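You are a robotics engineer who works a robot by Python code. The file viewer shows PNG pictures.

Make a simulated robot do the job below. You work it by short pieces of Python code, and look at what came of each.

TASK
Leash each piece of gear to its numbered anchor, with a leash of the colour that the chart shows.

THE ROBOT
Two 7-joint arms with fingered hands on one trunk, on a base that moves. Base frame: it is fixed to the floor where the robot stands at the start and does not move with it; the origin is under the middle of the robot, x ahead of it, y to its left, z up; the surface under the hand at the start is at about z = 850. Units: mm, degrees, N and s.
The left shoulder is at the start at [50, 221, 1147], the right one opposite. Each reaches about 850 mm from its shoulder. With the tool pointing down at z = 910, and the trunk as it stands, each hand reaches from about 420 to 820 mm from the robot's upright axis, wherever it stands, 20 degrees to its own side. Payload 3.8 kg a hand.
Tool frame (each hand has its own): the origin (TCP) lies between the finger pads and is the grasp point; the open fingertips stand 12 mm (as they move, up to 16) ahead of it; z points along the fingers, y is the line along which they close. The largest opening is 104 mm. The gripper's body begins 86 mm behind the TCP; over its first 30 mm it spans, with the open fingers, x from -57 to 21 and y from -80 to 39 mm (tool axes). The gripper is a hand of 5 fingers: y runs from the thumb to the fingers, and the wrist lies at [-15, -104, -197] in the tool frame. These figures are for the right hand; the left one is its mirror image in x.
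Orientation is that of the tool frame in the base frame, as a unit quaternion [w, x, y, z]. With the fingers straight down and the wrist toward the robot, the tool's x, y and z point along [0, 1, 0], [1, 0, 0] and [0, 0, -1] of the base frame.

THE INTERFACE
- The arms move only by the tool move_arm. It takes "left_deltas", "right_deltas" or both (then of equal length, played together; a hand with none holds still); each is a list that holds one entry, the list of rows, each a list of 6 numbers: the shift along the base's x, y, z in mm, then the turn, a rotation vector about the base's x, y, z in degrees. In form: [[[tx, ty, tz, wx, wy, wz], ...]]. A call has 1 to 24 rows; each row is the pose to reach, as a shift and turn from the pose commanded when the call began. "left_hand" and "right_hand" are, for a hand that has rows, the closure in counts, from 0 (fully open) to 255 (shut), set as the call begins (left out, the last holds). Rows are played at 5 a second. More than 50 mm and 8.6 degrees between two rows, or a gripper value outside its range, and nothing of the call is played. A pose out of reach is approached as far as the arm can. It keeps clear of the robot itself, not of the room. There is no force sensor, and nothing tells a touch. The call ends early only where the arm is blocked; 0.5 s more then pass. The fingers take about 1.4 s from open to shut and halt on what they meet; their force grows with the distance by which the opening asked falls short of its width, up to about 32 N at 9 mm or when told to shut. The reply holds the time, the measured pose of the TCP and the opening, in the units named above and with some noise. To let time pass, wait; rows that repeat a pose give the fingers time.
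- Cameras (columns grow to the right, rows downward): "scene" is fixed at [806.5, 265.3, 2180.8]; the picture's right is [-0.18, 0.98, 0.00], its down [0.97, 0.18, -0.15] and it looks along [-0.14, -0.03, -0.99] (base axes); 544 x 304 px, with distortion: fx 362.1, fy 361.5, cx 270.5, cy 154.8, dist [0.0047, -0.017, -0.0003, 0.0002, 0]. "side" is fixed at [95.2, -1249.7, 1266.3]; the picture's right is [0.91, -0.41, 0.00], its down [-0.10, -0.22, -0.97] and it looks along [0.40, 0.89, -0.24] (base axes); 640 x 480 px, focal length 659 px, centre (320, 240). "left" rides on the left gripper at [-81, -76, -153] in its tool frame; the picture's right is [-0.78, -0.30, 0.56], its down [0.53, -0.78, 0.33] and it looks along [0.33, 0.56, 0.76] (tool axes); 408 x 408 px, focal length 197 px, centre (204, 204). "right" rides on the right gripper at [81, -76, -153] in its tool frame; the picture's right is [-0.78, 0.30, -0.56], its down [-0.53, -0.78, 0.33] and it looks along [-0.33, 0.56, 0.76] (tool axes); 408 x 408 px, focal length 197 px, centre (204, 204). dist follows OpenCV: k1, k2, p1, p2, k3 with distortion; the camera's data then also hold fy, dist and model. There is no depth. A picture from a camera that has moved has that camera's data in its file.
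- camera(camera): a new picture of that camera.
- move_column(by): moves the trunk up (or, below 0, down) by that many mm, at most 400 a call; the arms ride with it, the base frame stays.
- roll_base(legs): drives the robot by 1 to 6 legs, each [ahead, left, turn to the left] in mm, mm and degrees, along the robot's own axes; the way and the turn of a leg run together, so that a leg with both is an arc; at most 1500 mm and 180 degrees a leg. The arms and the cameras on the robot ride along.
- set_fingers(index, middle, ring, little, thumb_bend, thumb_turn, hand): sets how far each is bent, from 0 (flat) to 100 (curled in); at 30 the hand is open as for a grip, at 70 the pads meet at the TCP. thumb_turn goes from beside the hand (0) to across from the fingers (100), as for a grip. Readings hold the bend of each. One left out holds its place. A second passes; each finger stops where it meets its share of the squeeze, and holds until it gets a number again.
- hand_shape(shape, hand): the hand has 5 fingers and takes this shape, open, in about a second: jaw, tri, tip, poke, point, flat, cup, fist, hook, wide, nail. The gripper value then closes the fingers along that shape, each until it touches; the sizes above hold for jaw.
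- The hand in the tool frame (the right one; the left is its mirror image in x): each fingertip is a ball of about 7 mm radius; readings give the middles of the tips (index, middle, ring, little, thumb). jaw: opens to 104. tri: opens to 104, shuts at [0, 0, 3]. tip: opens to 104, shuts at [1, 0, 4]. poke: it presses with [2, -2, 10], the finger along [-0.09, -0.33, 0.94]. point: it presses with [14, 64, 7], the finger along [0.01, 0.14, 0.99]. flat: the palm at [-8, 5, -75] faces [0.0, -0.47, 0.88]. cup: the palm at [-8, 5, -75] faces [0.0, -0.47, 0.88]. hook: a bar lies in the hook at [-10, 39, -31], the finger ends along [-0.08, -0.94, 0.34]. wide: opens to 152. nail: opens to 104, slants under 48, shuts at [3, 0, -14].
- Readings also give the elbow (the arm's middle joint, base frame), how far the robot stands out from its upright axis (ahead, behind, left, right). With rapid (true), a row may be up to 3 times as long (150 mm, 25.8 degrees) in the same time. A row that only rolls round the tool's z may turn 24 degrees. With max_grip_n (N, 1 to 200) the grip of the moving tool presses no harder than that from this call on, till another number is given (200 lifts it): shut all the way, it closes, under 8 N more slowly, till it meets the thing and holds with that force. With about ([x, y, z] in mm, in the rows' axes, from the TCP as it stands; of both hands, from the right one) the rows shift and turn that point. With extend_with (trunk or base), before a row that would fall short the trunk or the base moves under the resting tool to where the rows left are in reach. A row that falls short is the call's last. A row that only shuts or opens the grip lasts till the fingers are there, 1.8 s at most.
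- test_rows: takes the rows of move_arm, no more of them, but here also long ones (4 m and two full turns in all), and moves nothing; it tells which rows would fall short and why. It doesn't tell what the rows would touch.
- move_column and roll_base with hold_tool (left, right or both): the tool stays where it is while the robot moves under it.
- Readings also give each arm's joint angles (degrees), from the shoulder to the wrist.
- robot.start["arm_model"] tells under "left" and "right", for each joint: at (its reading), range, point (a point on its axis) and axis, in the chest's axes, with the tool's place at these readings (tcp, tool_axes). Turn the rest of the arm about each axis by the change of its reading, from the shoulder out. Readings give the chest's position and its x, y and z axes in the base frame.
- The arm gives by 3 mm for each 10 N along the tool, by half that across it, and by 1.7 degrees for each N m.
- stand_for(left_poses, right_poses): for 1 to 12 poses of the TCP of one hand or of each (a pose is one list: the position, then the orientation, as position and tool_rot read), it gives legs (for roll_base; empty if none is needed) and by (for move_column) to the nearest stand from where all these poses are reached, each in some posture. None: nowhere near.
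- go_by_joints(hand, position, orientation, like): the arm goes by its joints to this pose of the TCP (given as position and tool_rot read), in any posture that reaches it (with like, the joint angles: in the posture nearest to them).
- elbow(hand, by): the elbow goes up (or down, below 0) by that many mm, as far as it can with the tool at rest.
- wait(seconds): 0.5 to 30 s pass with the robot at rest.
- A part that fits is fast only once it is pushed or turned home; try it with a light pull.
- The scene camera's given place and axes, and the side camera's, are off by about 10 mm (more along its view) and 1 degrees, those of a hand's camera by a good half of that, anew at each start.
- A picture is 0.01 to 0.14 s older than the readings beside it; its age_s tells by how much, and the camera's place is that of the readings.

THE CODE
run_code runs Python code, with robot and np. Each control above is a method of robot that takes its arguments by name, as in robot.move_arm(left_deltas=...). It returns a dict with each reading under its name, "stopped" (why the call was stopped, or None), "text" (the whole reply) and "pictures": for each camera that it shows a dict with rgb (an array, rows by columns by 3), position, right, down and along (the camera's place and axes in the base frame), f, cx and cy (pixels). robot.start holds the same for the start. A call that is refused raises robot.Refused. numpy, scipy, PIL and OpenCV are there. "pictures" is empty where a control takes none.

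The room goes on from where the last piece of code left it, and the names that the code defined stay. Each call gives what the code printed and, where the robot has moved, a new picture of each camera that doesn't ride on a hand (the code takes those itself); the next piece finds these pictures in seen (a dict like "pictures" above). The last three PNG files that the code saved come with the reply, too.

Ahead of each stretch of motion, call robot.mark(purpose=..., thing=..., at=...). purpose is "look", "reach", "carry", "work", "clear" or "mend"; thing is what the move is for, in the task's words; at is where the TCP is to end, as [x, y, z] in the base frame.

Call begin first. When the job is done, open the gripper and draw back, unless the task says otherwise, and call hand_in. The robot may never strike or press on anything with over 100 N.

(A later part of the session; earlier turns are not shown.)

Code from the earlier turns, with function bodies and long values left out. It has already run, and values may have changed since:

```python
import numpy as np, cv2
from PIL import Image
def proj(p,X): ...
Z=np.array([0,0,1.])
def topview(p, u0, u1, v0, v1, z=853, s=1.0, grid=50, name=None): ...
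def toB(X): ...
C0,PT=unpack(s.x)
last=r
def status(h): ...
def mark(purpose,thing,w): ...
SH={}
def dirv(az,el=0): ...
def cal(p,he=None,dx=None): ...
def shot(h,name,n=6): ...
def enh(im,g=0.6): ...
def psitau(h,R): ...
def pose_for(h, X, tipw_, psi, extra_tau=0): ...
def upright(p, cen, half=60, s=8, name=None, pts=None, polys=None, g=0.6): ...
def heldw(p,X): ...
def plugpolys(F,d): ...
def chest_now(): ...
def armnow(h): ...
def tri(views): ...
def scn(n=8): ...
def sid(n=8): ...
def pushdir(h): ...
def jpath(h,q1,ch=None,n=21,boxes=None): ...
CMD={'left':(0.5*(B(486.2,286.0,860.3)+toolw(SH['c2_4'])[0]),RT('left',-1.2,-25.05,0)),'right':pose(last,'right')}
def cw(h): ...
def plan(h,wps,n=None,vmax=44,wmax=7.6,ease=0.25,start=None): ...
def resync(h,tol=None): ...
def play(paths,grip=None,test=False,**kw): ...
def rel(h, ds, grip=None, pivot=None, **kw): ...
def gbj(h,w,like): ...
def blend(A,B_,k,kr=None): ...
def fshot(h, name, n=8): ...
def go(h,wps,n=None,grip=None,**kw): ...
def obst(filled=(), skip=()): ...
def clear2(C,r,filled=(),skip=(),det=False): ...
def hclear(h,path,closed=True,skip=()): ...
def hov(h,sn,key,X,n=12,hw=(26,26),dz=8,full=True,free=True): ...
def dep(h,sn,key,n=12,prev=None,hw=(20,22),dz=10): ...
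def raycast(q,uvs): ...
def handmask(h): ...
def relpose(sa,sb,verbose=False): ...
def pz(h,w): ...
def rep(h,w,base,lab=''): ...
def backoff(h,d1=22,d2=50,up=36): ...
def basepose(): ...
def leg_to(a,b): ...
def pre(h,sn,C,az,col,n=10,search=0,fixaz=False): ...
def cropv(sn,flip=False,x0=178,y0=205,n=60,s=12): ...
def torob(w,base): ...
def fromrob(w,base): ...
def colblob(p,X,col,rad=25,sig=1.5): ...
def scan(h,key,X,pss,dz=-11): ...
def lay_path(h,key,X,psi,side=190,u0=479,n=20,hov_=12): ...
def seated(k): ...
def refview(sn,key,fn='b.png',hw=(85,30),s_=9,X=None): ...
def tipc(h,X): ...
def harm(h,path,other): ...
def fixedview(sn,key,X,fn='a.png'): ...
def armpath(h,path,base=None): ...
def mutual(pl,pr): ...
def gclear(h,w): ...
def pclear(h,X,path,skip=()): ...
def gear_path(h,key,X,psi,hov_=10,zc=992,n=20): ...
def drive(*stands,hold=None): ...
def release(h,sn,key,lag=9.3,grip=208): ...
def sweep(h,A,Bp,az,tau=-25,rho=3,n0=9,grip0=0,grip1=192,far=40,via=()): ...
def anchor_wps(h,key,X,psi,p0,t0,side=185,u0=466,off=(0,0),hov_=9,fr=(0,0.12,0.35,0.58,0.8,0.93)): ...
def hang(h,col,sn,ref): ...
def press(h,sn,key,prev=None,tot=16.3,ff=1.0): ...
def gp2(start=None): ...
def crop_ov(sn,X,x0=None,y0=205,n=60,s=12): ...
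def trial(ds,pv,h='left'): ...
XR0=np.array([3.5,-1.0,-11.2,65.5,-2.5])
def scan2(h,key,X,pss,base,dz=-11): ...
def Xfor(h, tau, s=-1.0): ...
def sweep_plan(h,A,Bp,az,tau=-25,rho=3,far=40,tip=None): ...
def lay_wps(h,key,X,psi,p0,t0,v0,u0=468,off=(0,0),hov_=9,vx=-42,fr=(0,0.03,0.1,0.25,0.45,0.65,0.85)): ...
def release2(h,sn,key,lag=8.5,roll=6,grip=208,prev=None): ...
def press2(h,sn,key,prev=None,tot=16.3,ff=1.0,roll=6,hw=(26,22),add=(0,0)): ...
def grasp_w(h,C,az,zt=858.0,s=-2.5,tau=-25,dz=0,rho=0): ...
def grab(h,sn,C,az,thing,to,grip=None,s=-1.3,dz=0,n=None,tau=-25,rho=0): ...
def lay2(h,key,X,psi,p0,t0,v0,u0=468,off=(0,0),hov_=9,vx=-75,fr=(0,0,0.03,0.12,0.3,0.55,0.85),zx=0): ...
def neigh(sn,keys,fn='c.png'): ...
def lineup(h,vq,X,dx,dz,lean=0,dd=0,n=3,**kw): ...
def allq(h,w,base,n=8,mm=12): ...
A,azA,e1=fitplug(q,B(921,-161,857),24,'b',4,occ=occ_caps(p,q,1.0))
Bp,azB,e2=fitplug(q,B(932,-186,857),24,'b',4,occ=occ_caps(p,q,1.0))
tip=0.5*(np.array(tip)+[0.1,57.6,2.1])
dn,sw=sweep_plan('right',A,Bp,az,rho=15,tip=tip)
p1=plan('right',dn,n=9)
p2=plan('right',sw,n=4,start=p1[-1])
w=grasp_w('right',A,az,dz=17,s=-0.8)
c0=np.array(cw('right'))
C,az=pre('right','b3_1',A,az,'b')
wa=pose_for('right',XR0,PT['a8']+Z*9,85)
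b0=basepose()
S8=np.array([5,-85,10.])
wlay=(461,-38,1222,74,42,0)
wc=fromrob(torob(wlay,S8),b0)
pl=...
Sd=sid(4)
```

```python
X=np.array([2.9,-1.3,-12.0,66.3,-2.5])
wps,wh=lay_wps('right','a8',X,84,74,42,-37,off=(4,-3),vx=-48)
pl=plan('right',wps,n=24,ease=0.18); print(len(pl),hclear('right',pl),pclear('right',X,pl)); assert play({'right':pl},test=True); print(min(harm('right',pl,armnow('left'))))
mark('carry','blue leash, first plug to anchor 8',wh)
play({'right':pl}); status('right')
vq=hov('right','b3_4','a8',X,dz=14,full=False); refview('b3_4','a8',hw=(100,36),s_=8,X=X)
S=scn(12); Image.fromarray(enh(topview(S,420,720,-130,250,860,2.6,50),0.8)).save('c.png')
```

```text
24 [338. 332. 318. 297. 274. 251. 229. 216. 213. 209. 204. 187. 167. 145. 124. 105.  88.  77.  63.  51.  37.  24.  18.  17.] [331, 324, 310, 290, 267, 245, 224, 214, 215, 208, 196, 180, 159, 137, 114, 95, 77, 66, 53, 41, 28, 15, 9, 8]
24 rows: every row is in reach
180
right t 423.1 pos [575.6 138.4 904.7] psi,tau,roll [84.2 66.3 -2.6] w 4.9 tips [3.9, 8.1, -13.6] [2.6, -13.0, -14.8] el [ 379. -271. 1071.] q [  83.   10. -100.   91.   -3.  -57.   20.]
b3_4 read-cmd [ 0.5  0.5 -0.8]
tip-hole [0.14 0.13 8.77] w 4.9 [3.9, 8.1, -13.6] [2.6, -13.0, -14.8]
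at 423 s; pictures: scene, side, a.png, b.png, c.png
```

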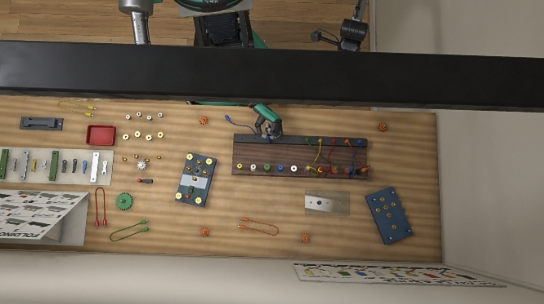

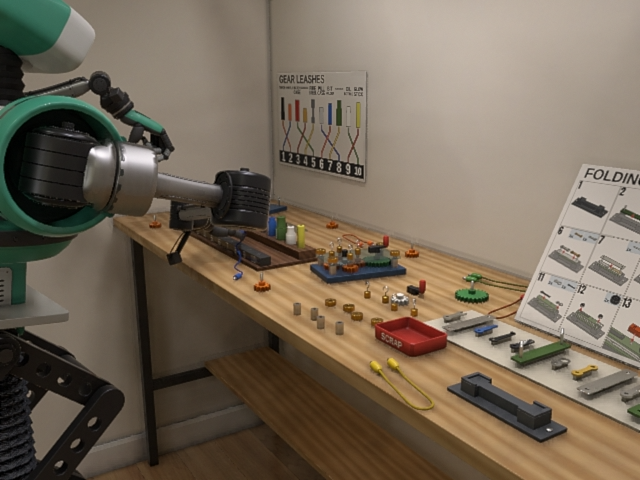

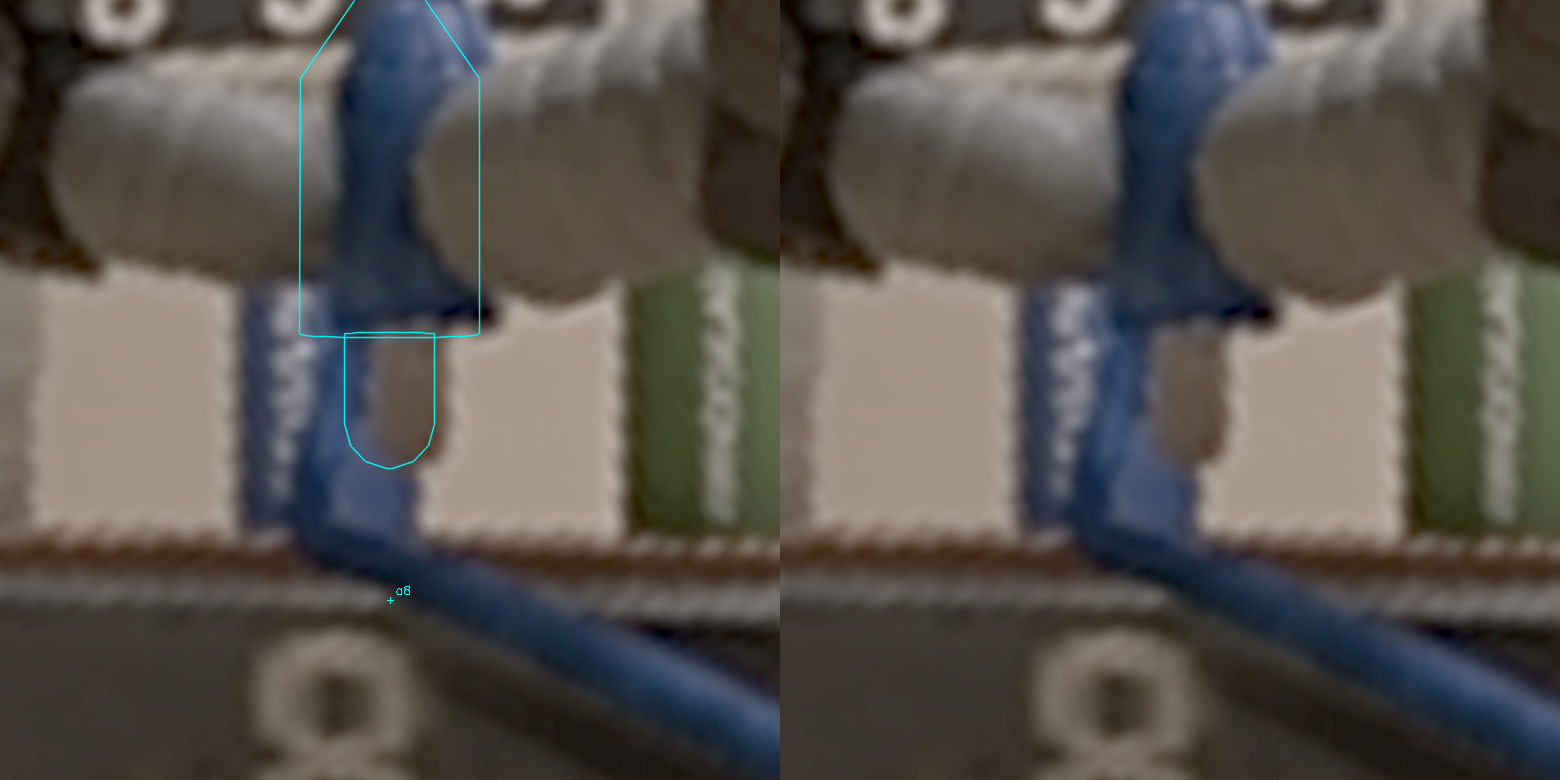

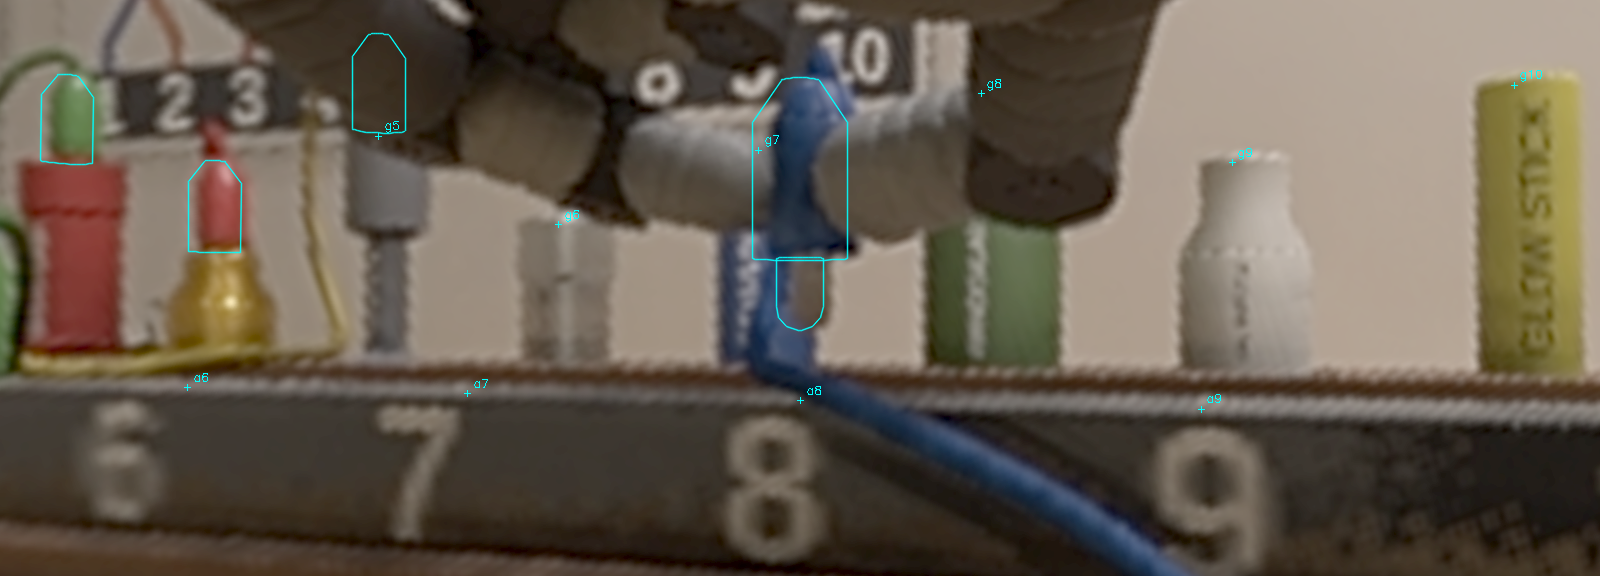

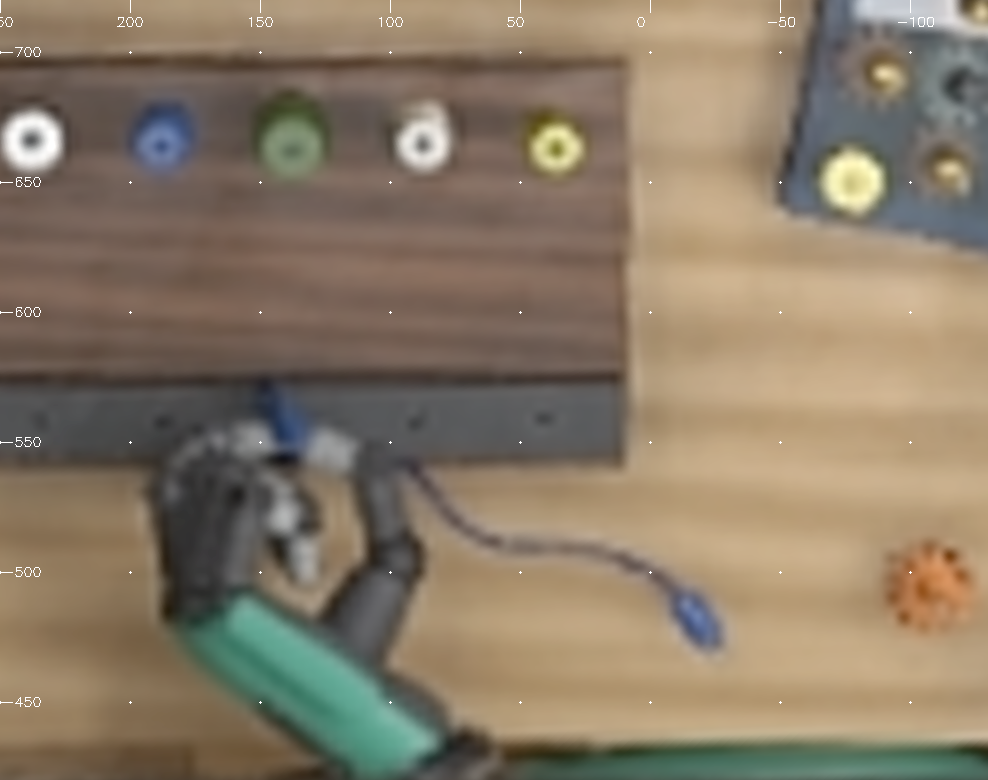

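```python
c0=cw('right'); o=c0[3:]
pl=plan('right',[(578,118,930)+o,(594,76,946)+o,(602,108,938)+o,(584,134,922)+o,wh],n=14,ease=0.2); print(hclear('right',pl),pclear('right',X,pl)); assert play({'right':pl},test=True)
mark('mend','blue leash, cord off anchor 8',wh)
play({'right':pl}); status('right')
vq=hov('right','b3_5','a8',X,dz=14,full=False); refview('b3_5','a8',hw=(100,36),s_=8,X=X)
S=scn(12); Image.fromarray(enh(topview(S,420,720,-130,250,860,2.6,50),0.8)).save('c.png')
```

```text
[18. 26. 37. 45. 51. 55. 57. 54. 50. 44. 37. 26. 19. 17.] [9, 16, 27, 35, 41, 46, 48, 45, 42, 35, 27, 16, 9, 8]
14 rows: every row is in reach
right t 426.1 pos [576.7 139.3 904.9] psi,tau,roll [84.  66.4 -2.5] w 4.9 tips [3.9, 8.1, -13.6] [2.6, -13.0, -14.8] el [ 381. -269. 1066.] q [  83.   10. -100.   91.   -2.  -57.   20.]
b3_5 read-cmd [ 1.7  1.  -0.4]
tip-hole [0.51 0.31 8.87] w 4.9 [3.9, 8.1, -13.6] [2.6, -13.0, -14.8]
at 426 s; pictures: scene, side, a.png, b.png, c.png
```

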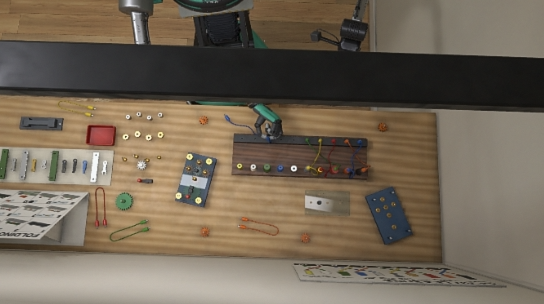

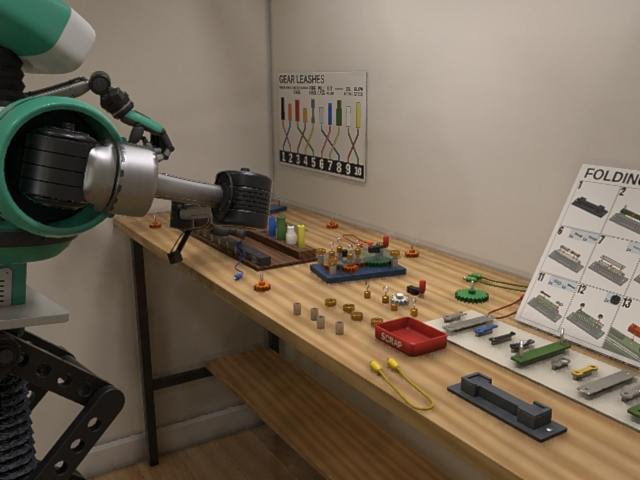

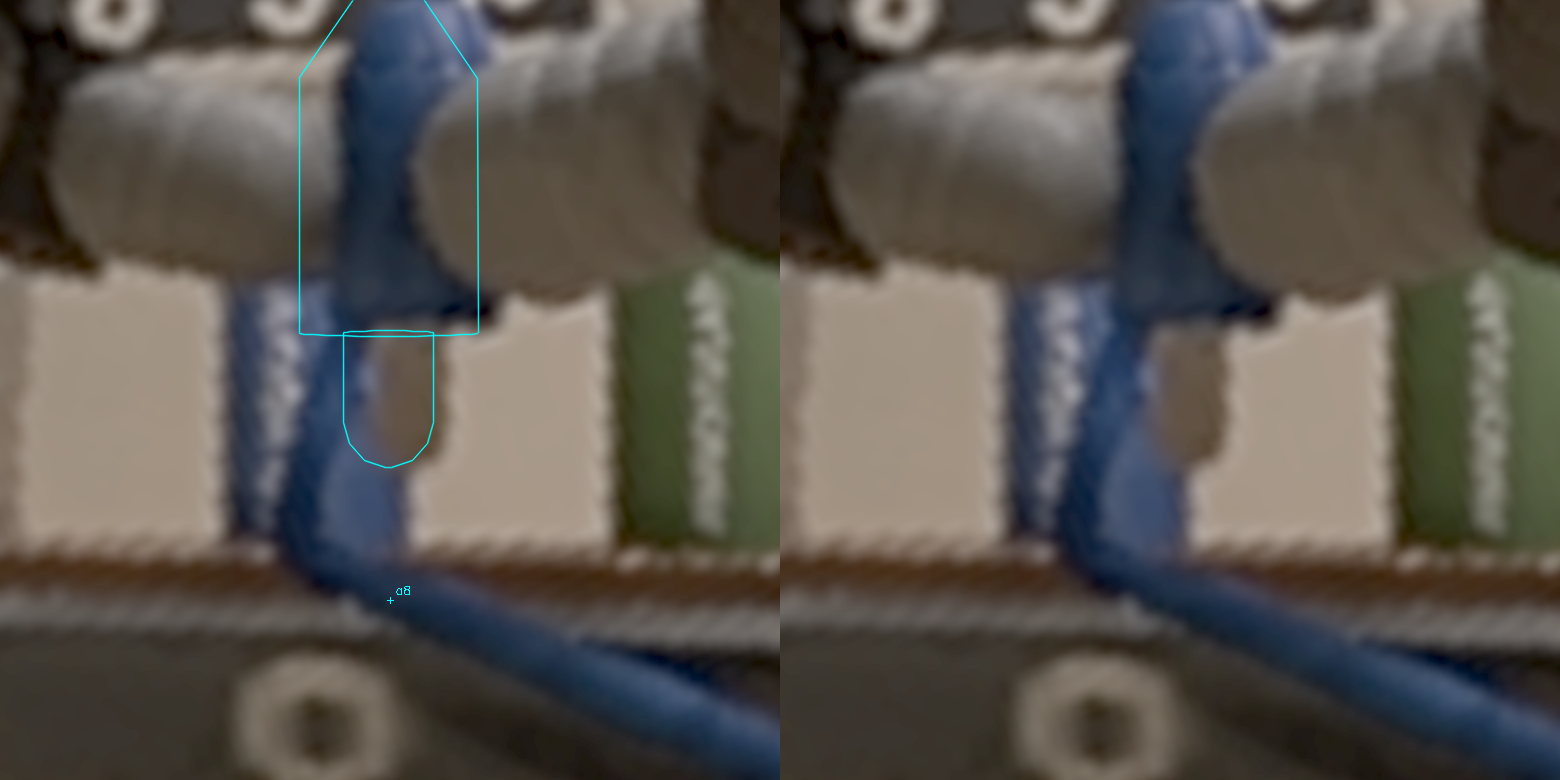

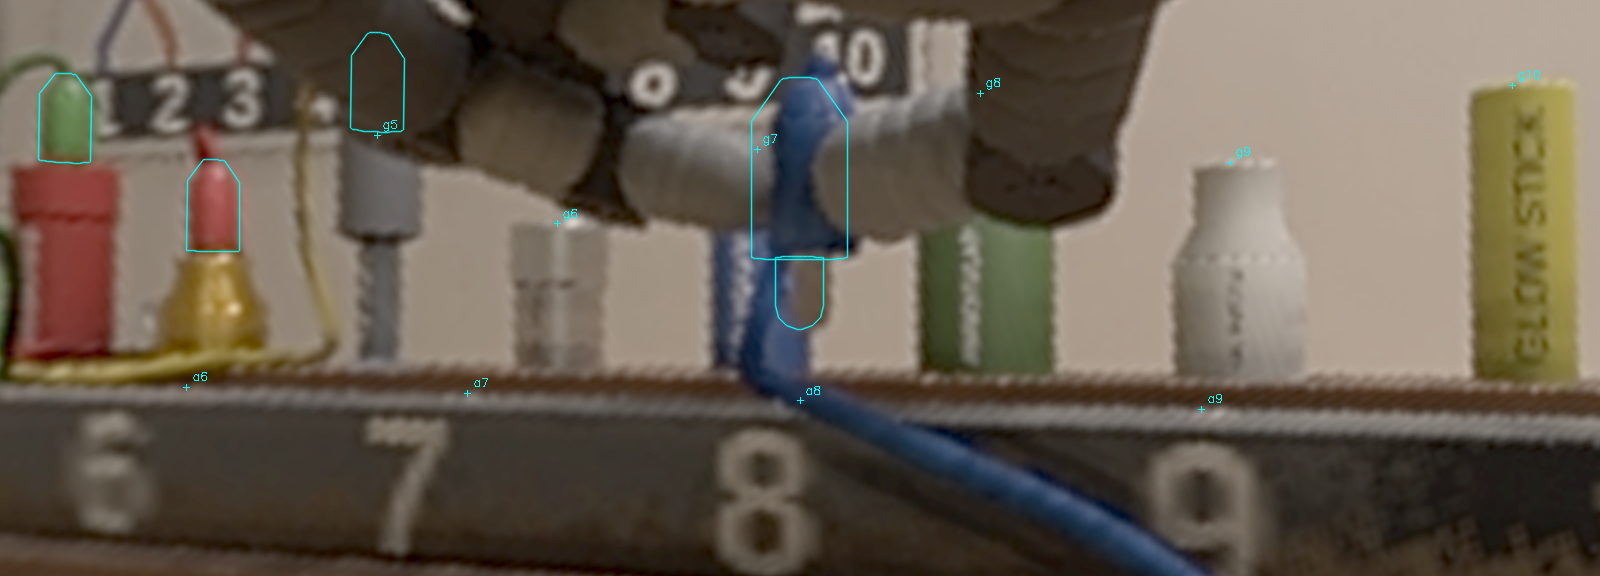

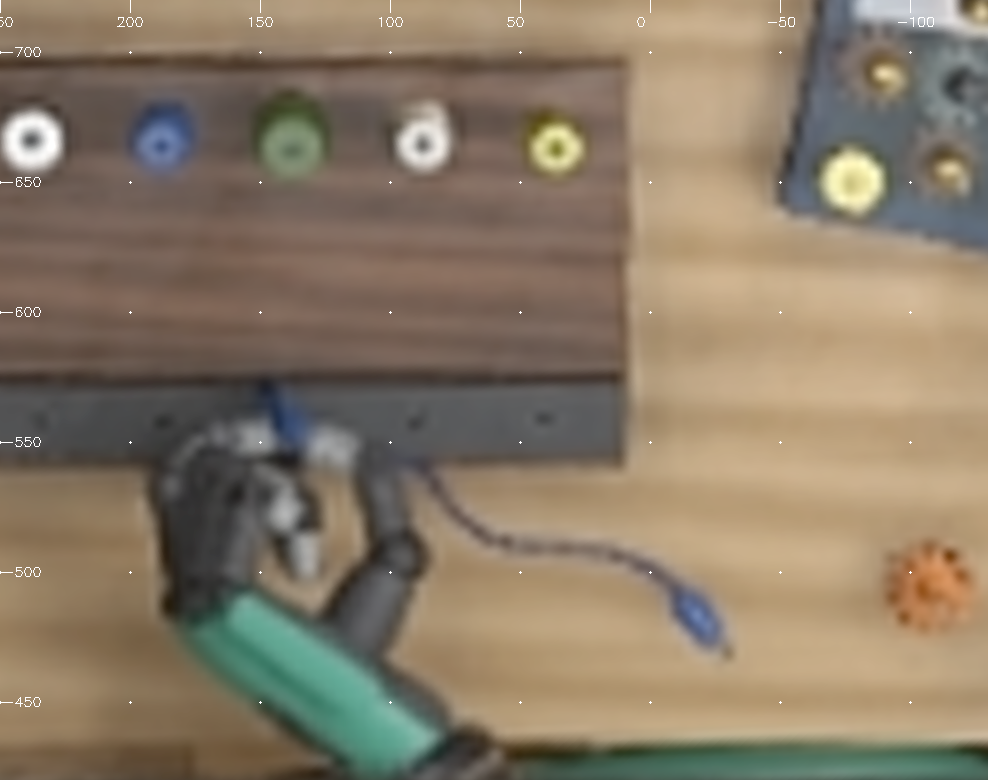

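```python
p2=shot('left','b3_5l',16); q2=cal(p2); print(toB(q2['position']).round(),proj(q2,PT['a8']))
pol=plugpolys(*heldw(SH['b3_5'],X))
i0,_=upright(q2,PT['a8']+Z*10,(70,50),6,None,{k:PT[k] for k in('a6','a7','a8','a9','a10')},pol)
Sd=sid(24); i1,_=upright(Sd,PT['a8']+Z*10,(60,50),6,None,{k:PT[k] for k in('a6','a7','a8','a9','a10')},pol)
Image.fromarray(np.hstack([i0,i1])).save('a.png')
S=scn(32); Image.fromarray(enh(topview(S,520,600,70,170,883,10,10),0.6)).save('b.png')
upright(cal(SH['b3_5']),PT['a8']+Z*5,(45,32),16,'c.png',None,None,g=0.45);
```

```text
[ 341.  271. 1214.] [317.87 129.81]
at 426 s; pictures: a.png, b.png, c.png
```

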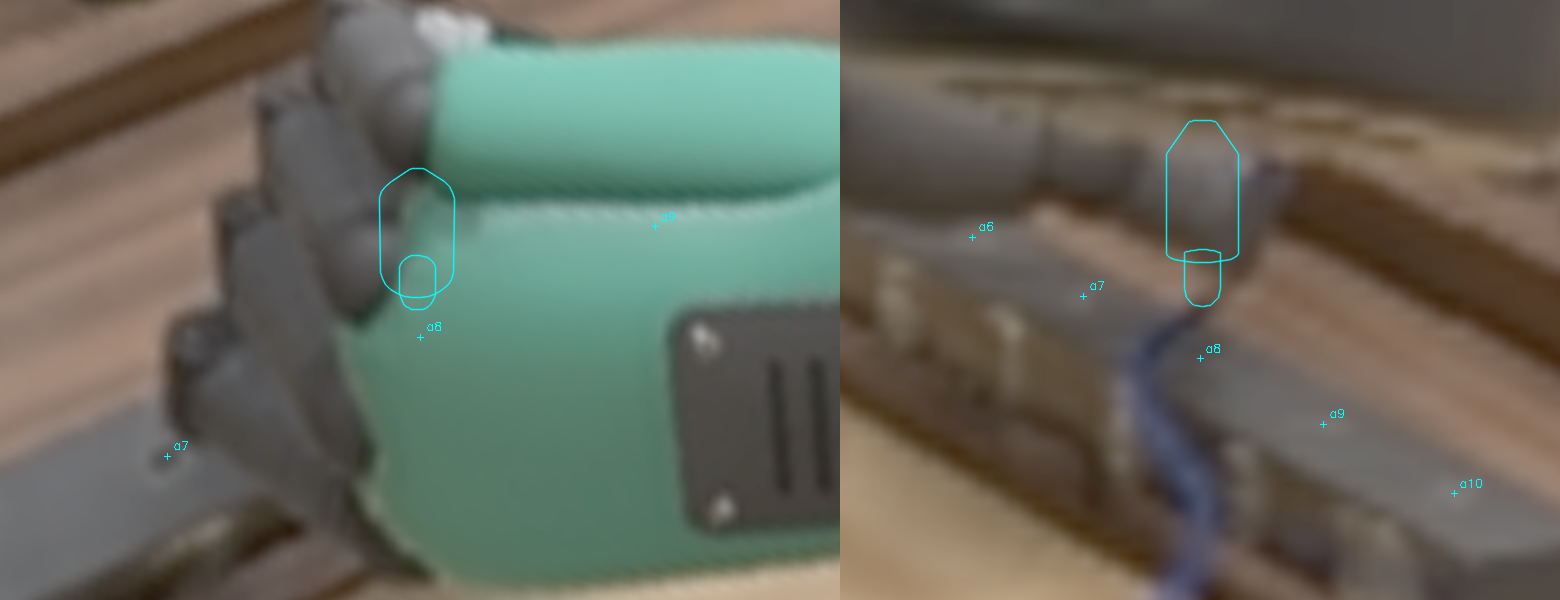

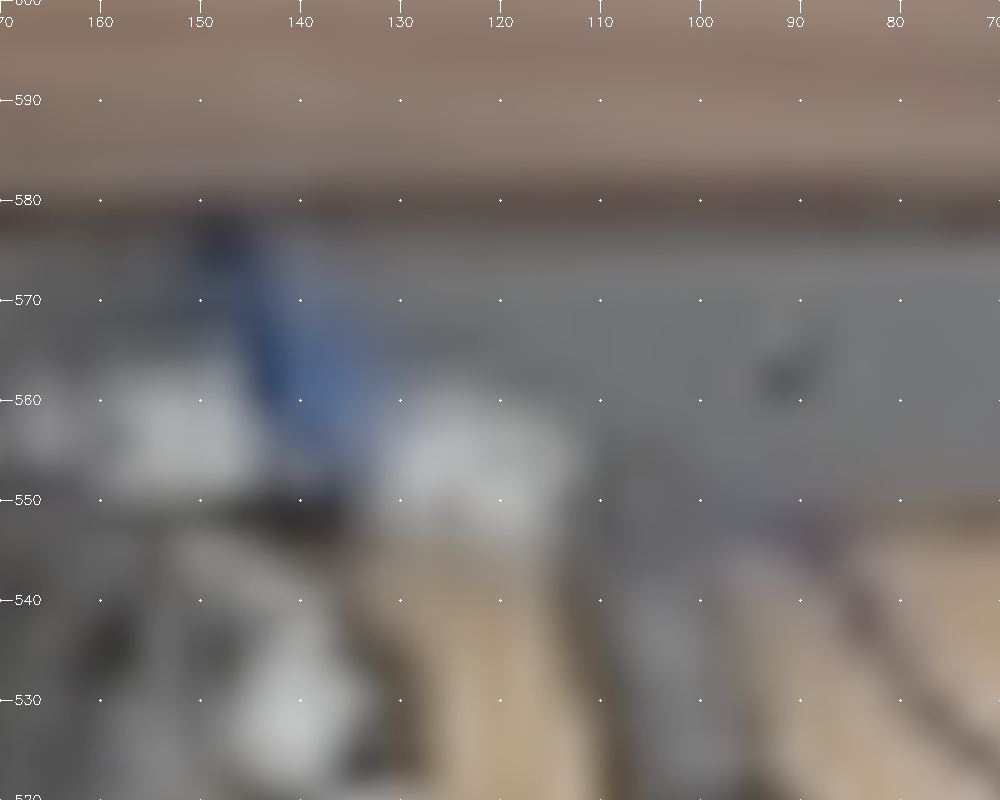

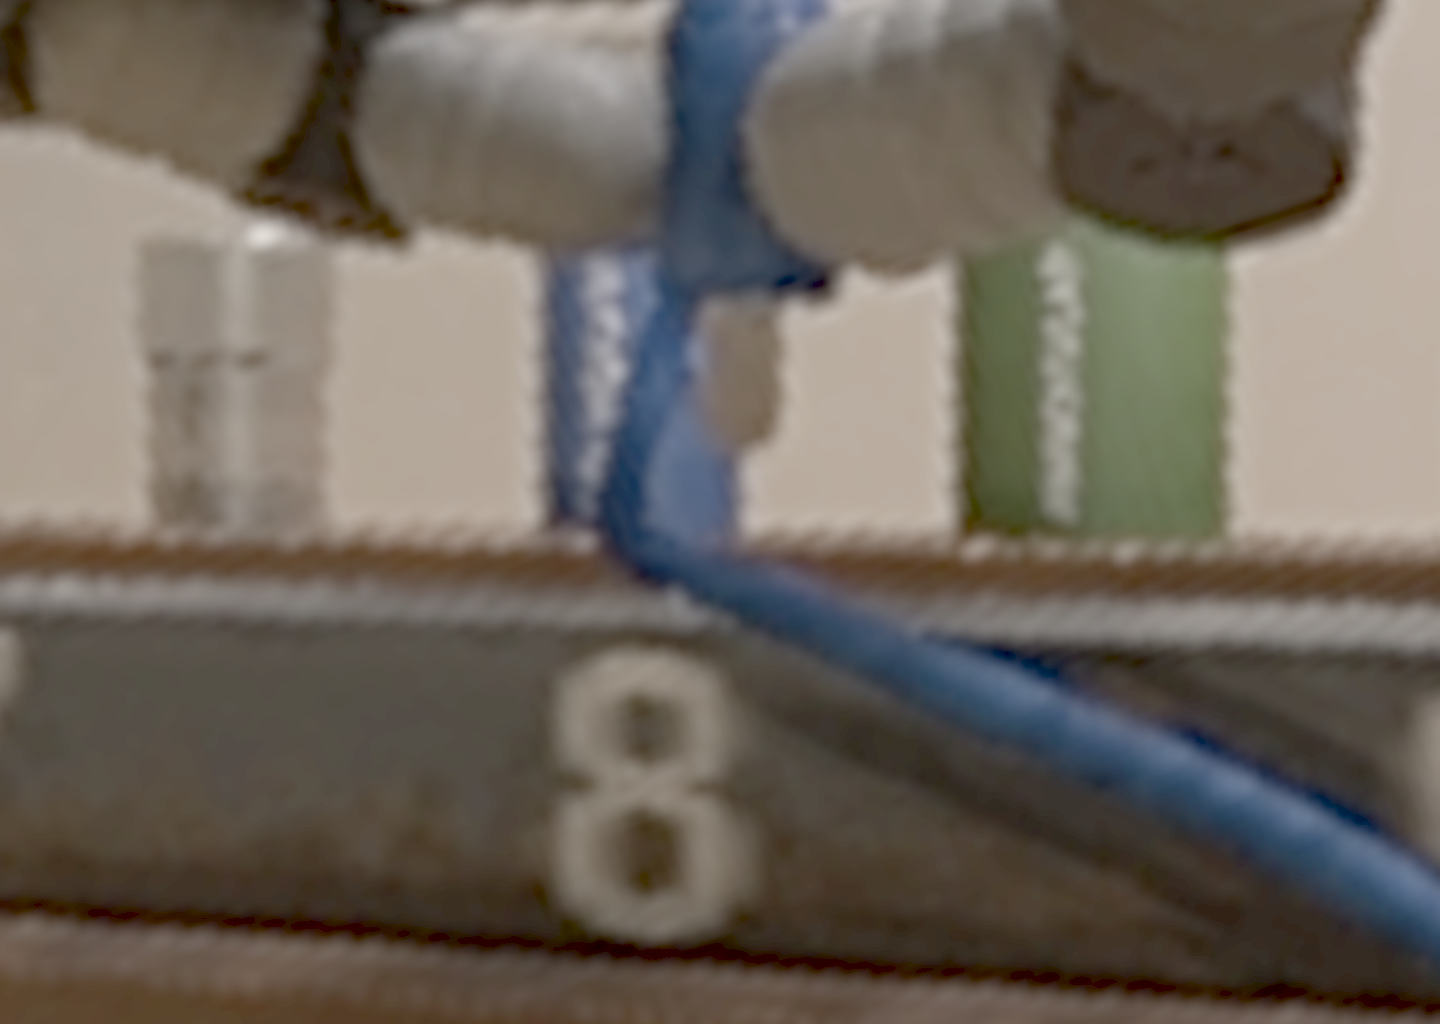

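```python
pl=plan('right',[(560,155,918,80,o[1],o[2]),(548,180,935,74,o[1],o[2]),(550,200,958,72,o[1],o[2])],n=9,ease=0.25); print(hclear('right',pl)); assert play({'right':pl},test=True); print(min(harm('right',pl,armnow('left'))))
play({'right':pl}); status('right')
p=fshot('right','b3_6',8); upright(cal(p),tipc('right',X)-Z*15,(130,90),4.5,'a.png',g=0.6)
S=scn(12); Image.fromarray(enh(topview(S,420,720,-130,250,860,2.6,50),0.8)).save('c.png')
Image.fromarray(np.hstack([crop_ov('b3_5',X,178),crop_ov('b3_6',X,178)])).save('b.png')
```

```text
[18. 23. 31. 38. 46. 54. 57. 59. 60.]
9 rows: every row is in reach
99
right t 428.3 pos [550.5 202.7 956.8] psi,tau,roll [71.9 66.5 -2.4] w 4.9 tips [3.9, 8.1, -13.6] [2.6, -13.0, -14.8] el [ 355. -174. 1069.] q [ 82.  -9. -92.  76.   2. -74.  14.]
b3_6 read-cmd [ 0.3  2.3 -0.7]
at 434 s; pictures: scene, side, a.png, c.png, b.png
```

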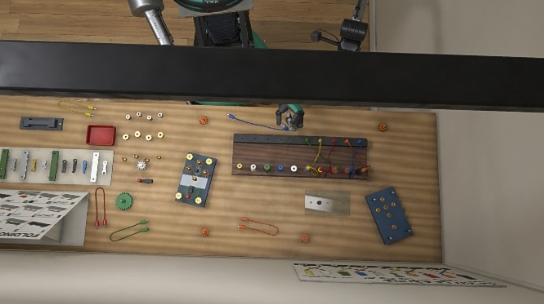

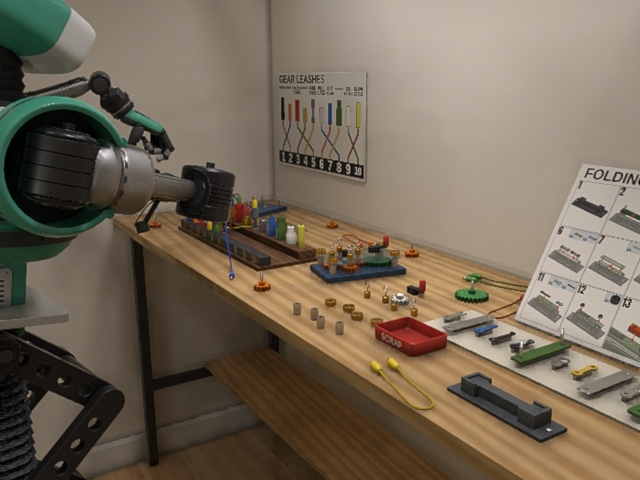

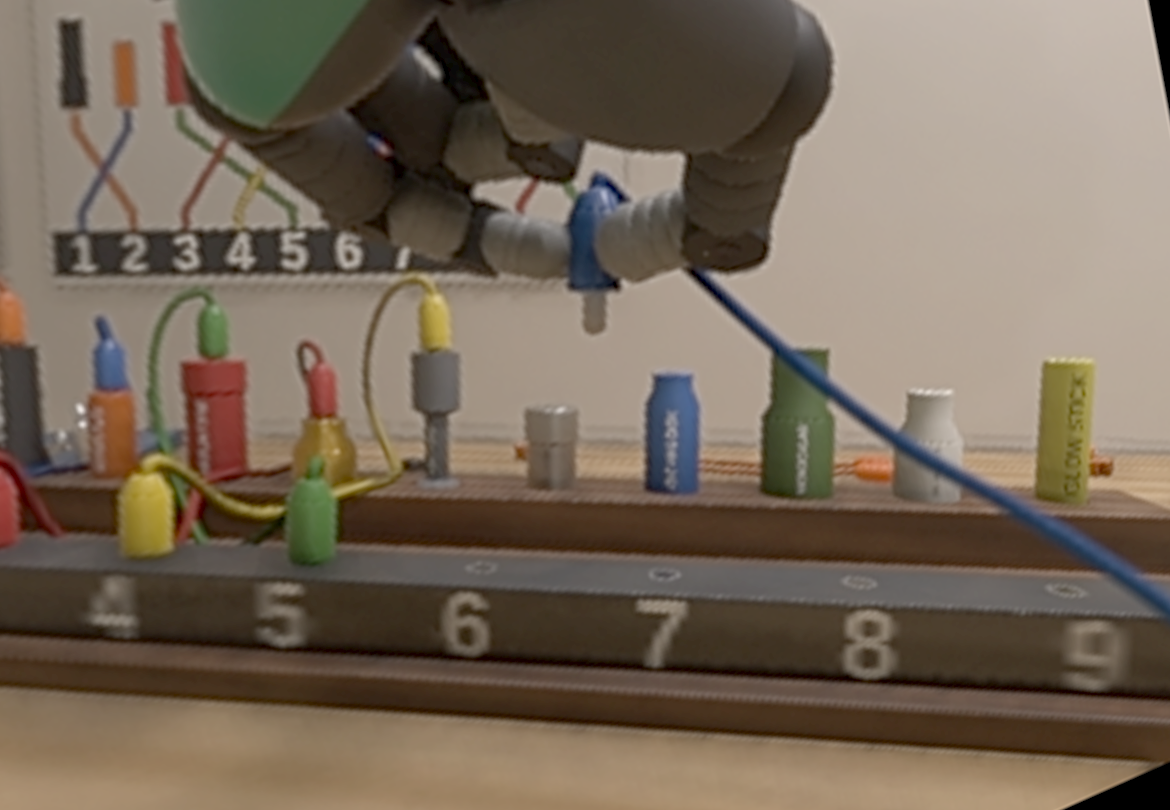

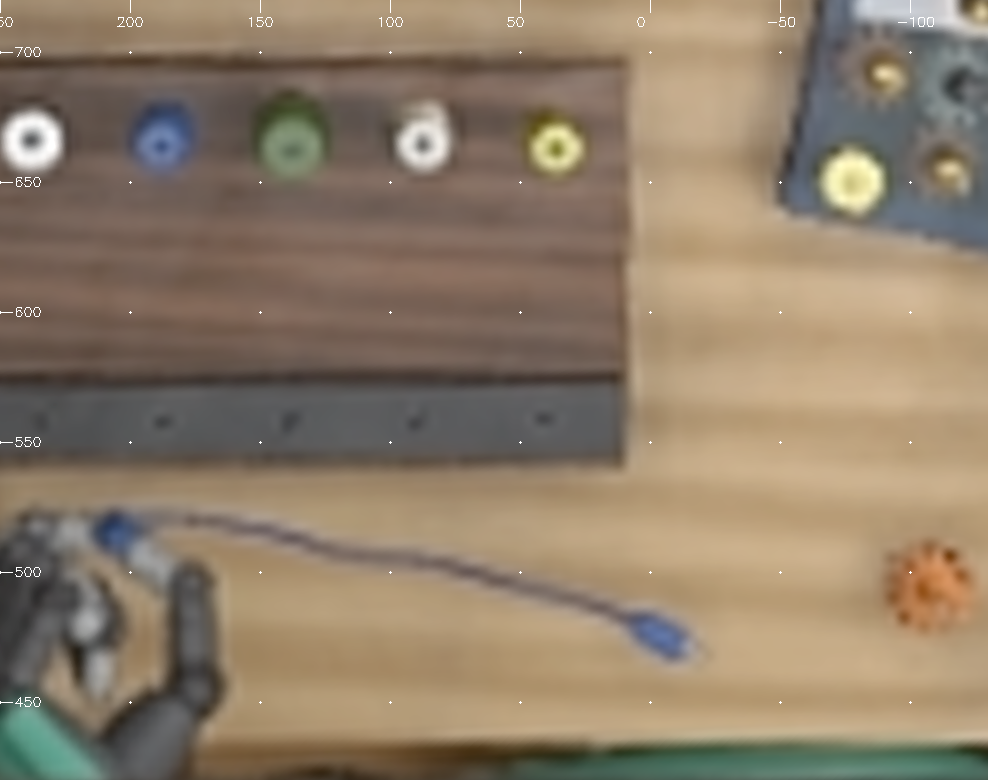

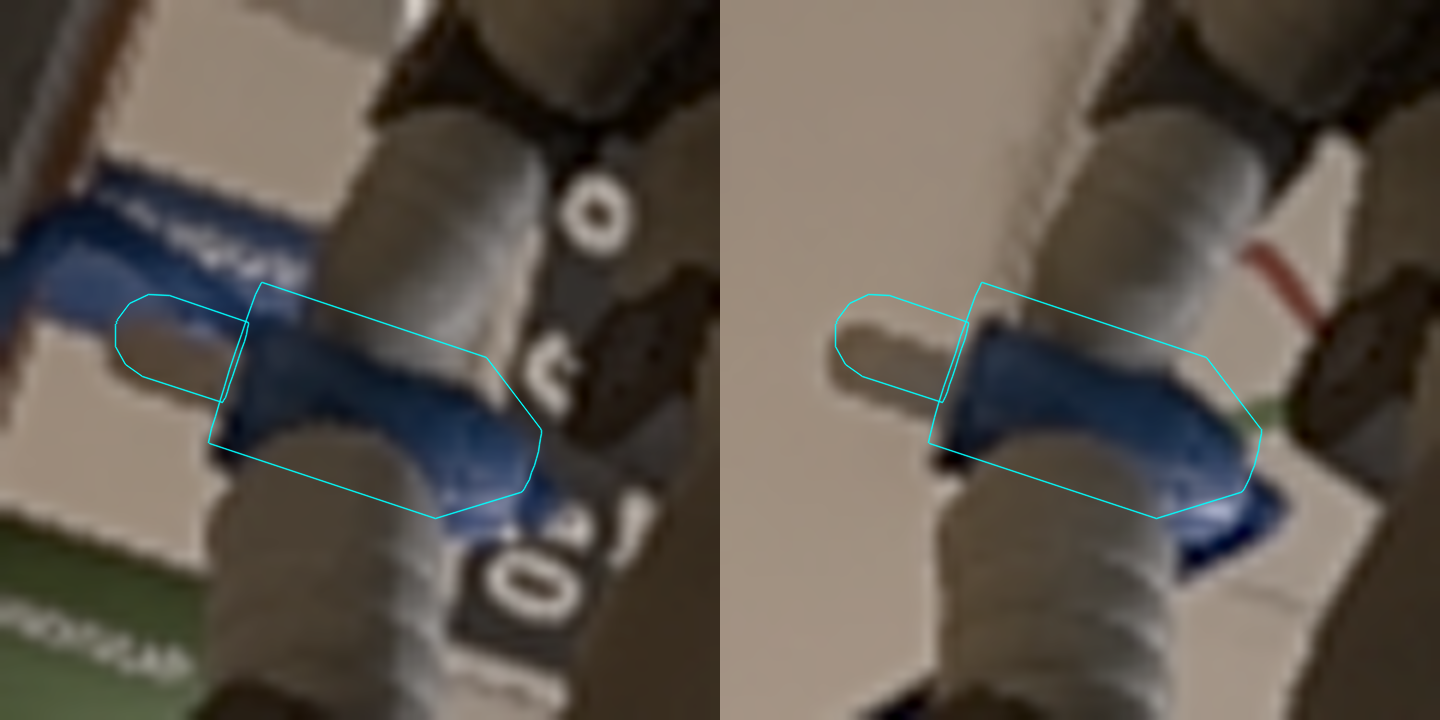

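```python
for _ in range(2): fshot('right','tmp',2)
wh=pose_for('right',X,PT['a8']+Z*9,68); o=wh[3:]
pl=plan('right',[(566,168,985)+o,(wh[0]+2,wh[1]-3,975)+o,(wh[0]+1,wh[1]-2,930)+o,wh],n=12,ease=0.22); print(hclear('right',pl)); assert play({'right':pl},test=True); print(min(harm('right',pl,armnow('left'))))
mark('carry','blue leash, first plug to anchor 8',wh)
play({'right':pl}); status('right')
vq=hov('right','b3_7','a8',X,dz=14,full=False); refview('b3_7','a8',hw=(100,36),s_=8,X=X)
S=scn(12); Image.fromarray(enh(topview(S,420,720,-130,250,860,2.6,50),0.8)).save('c.png')
```

```text
tmp read-cmd [ 0.2  1.6 -0.5]
tmp read-cmd [ 0.2  1.1 -0.3]
[60. 67. 78. 89. 95. 92. 79. 62. 45. 29. 19. 17.]
12 rows: every row is in reach
98
right t 438.6 pos [574.3 133.5 905.4] psi,tau,roll [67.7 66.4 -2.3] w 4.9 tips [3.9, 8.1, -13.6] [2.6, -13.0, -14.8] el [ 362. -224. 1043.] q [ 77.   1. -94.  83.  -4. -74.  19.]
b3_7 read-cmd [-0.1 -1.2  0.2]
tip-hole [-0.03 -0.34  9.07] w 4.9 [3.9, 8.1, -13.6] [2.6, -13.0, -14.8]
at 440 s; pictures: scene, side, a.png, b.png, c.png
```

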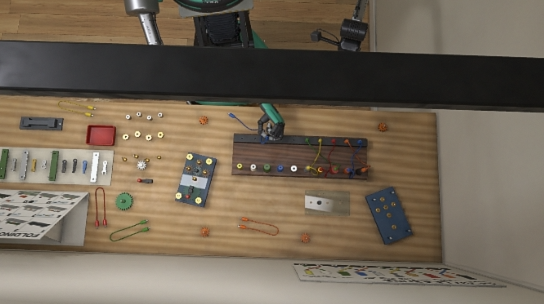

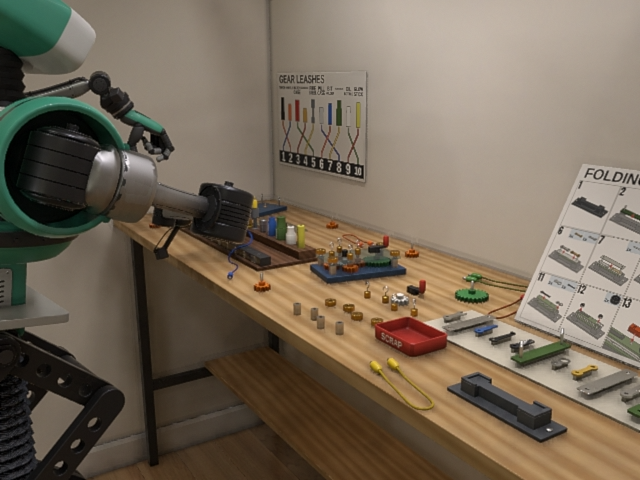

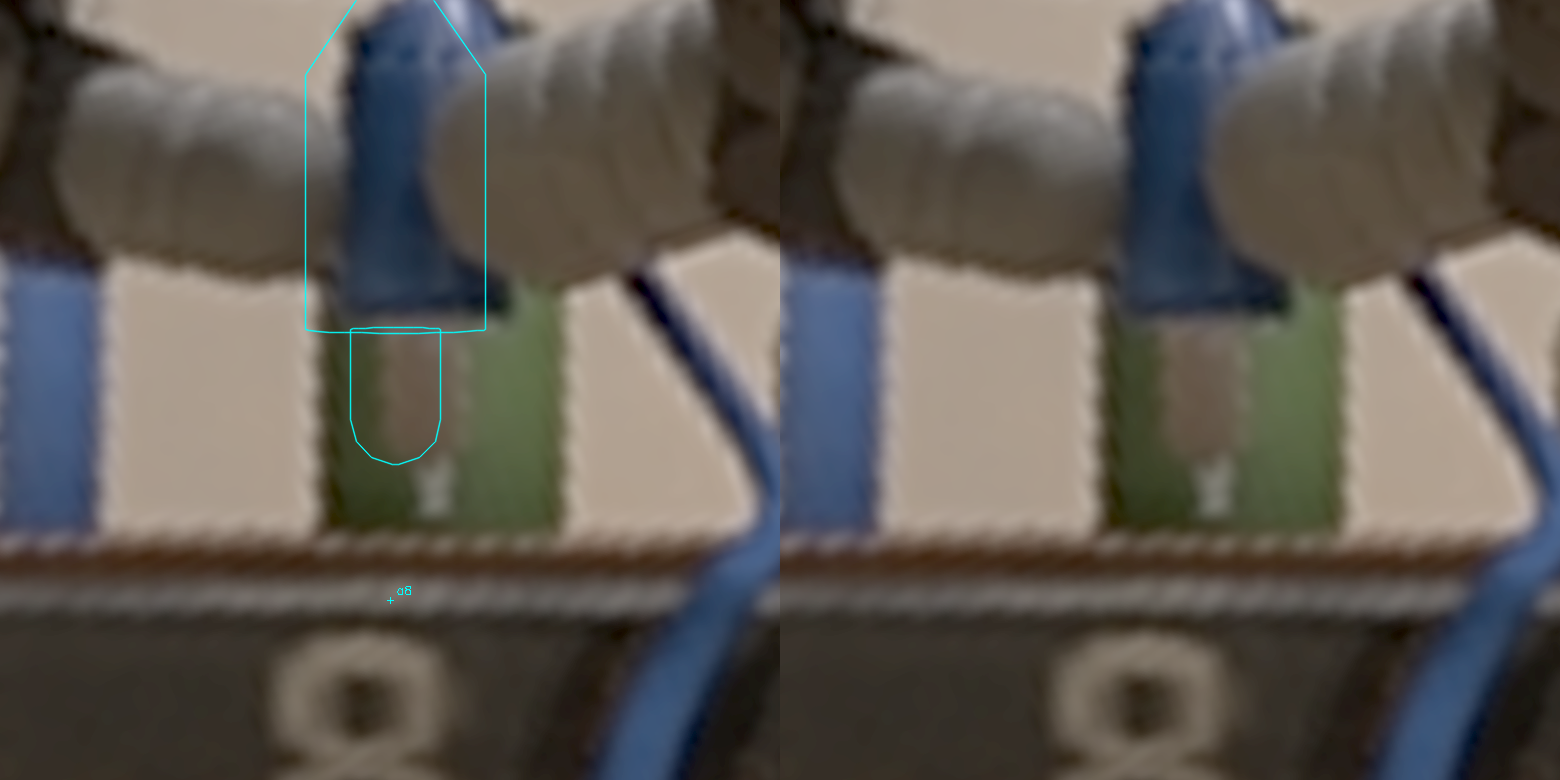

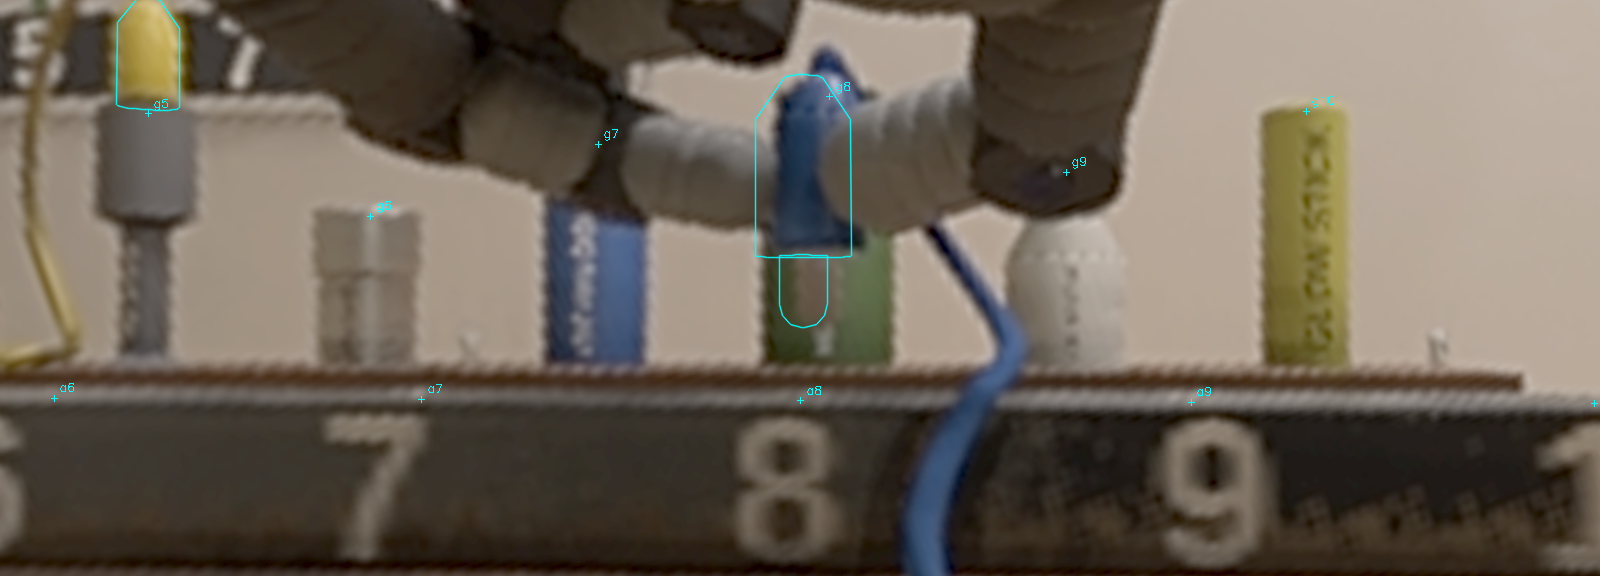

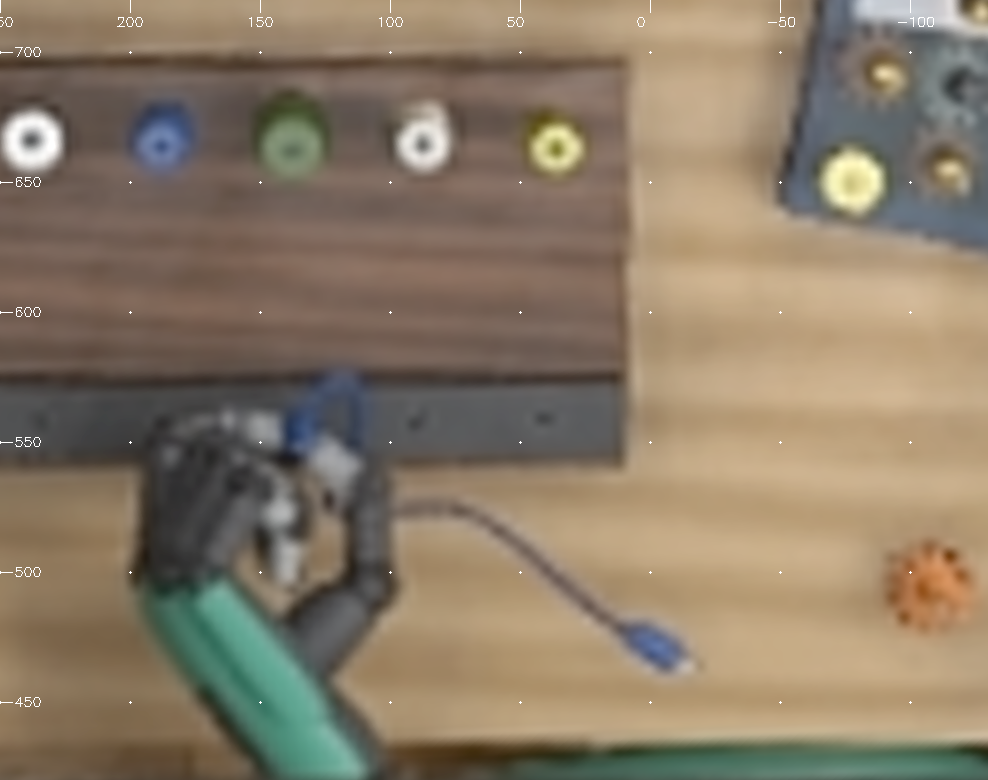

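```python
mark('work','blue leash, plug into anchor 8',pose_for('right',X,PT['a8']-Z*8,68))
lineup('right',vq,X,-2.7,-11.5,-1,-0.8,n=4,grip=255,max_grip_n=8)
im=dep('right','b3_8','a8',hw=(26,22)); refview('b3_8','a8',hw=(100,36),s_=8);
```

```text
b3_8 lag(read-cmd) [-0.3 -0.2  1.8] w 4.8 [3.9, 8.1, -13.6] [2.6, -13.0, -14.8]
at 441 s; pictures: scene, side, a.png, b.png
```

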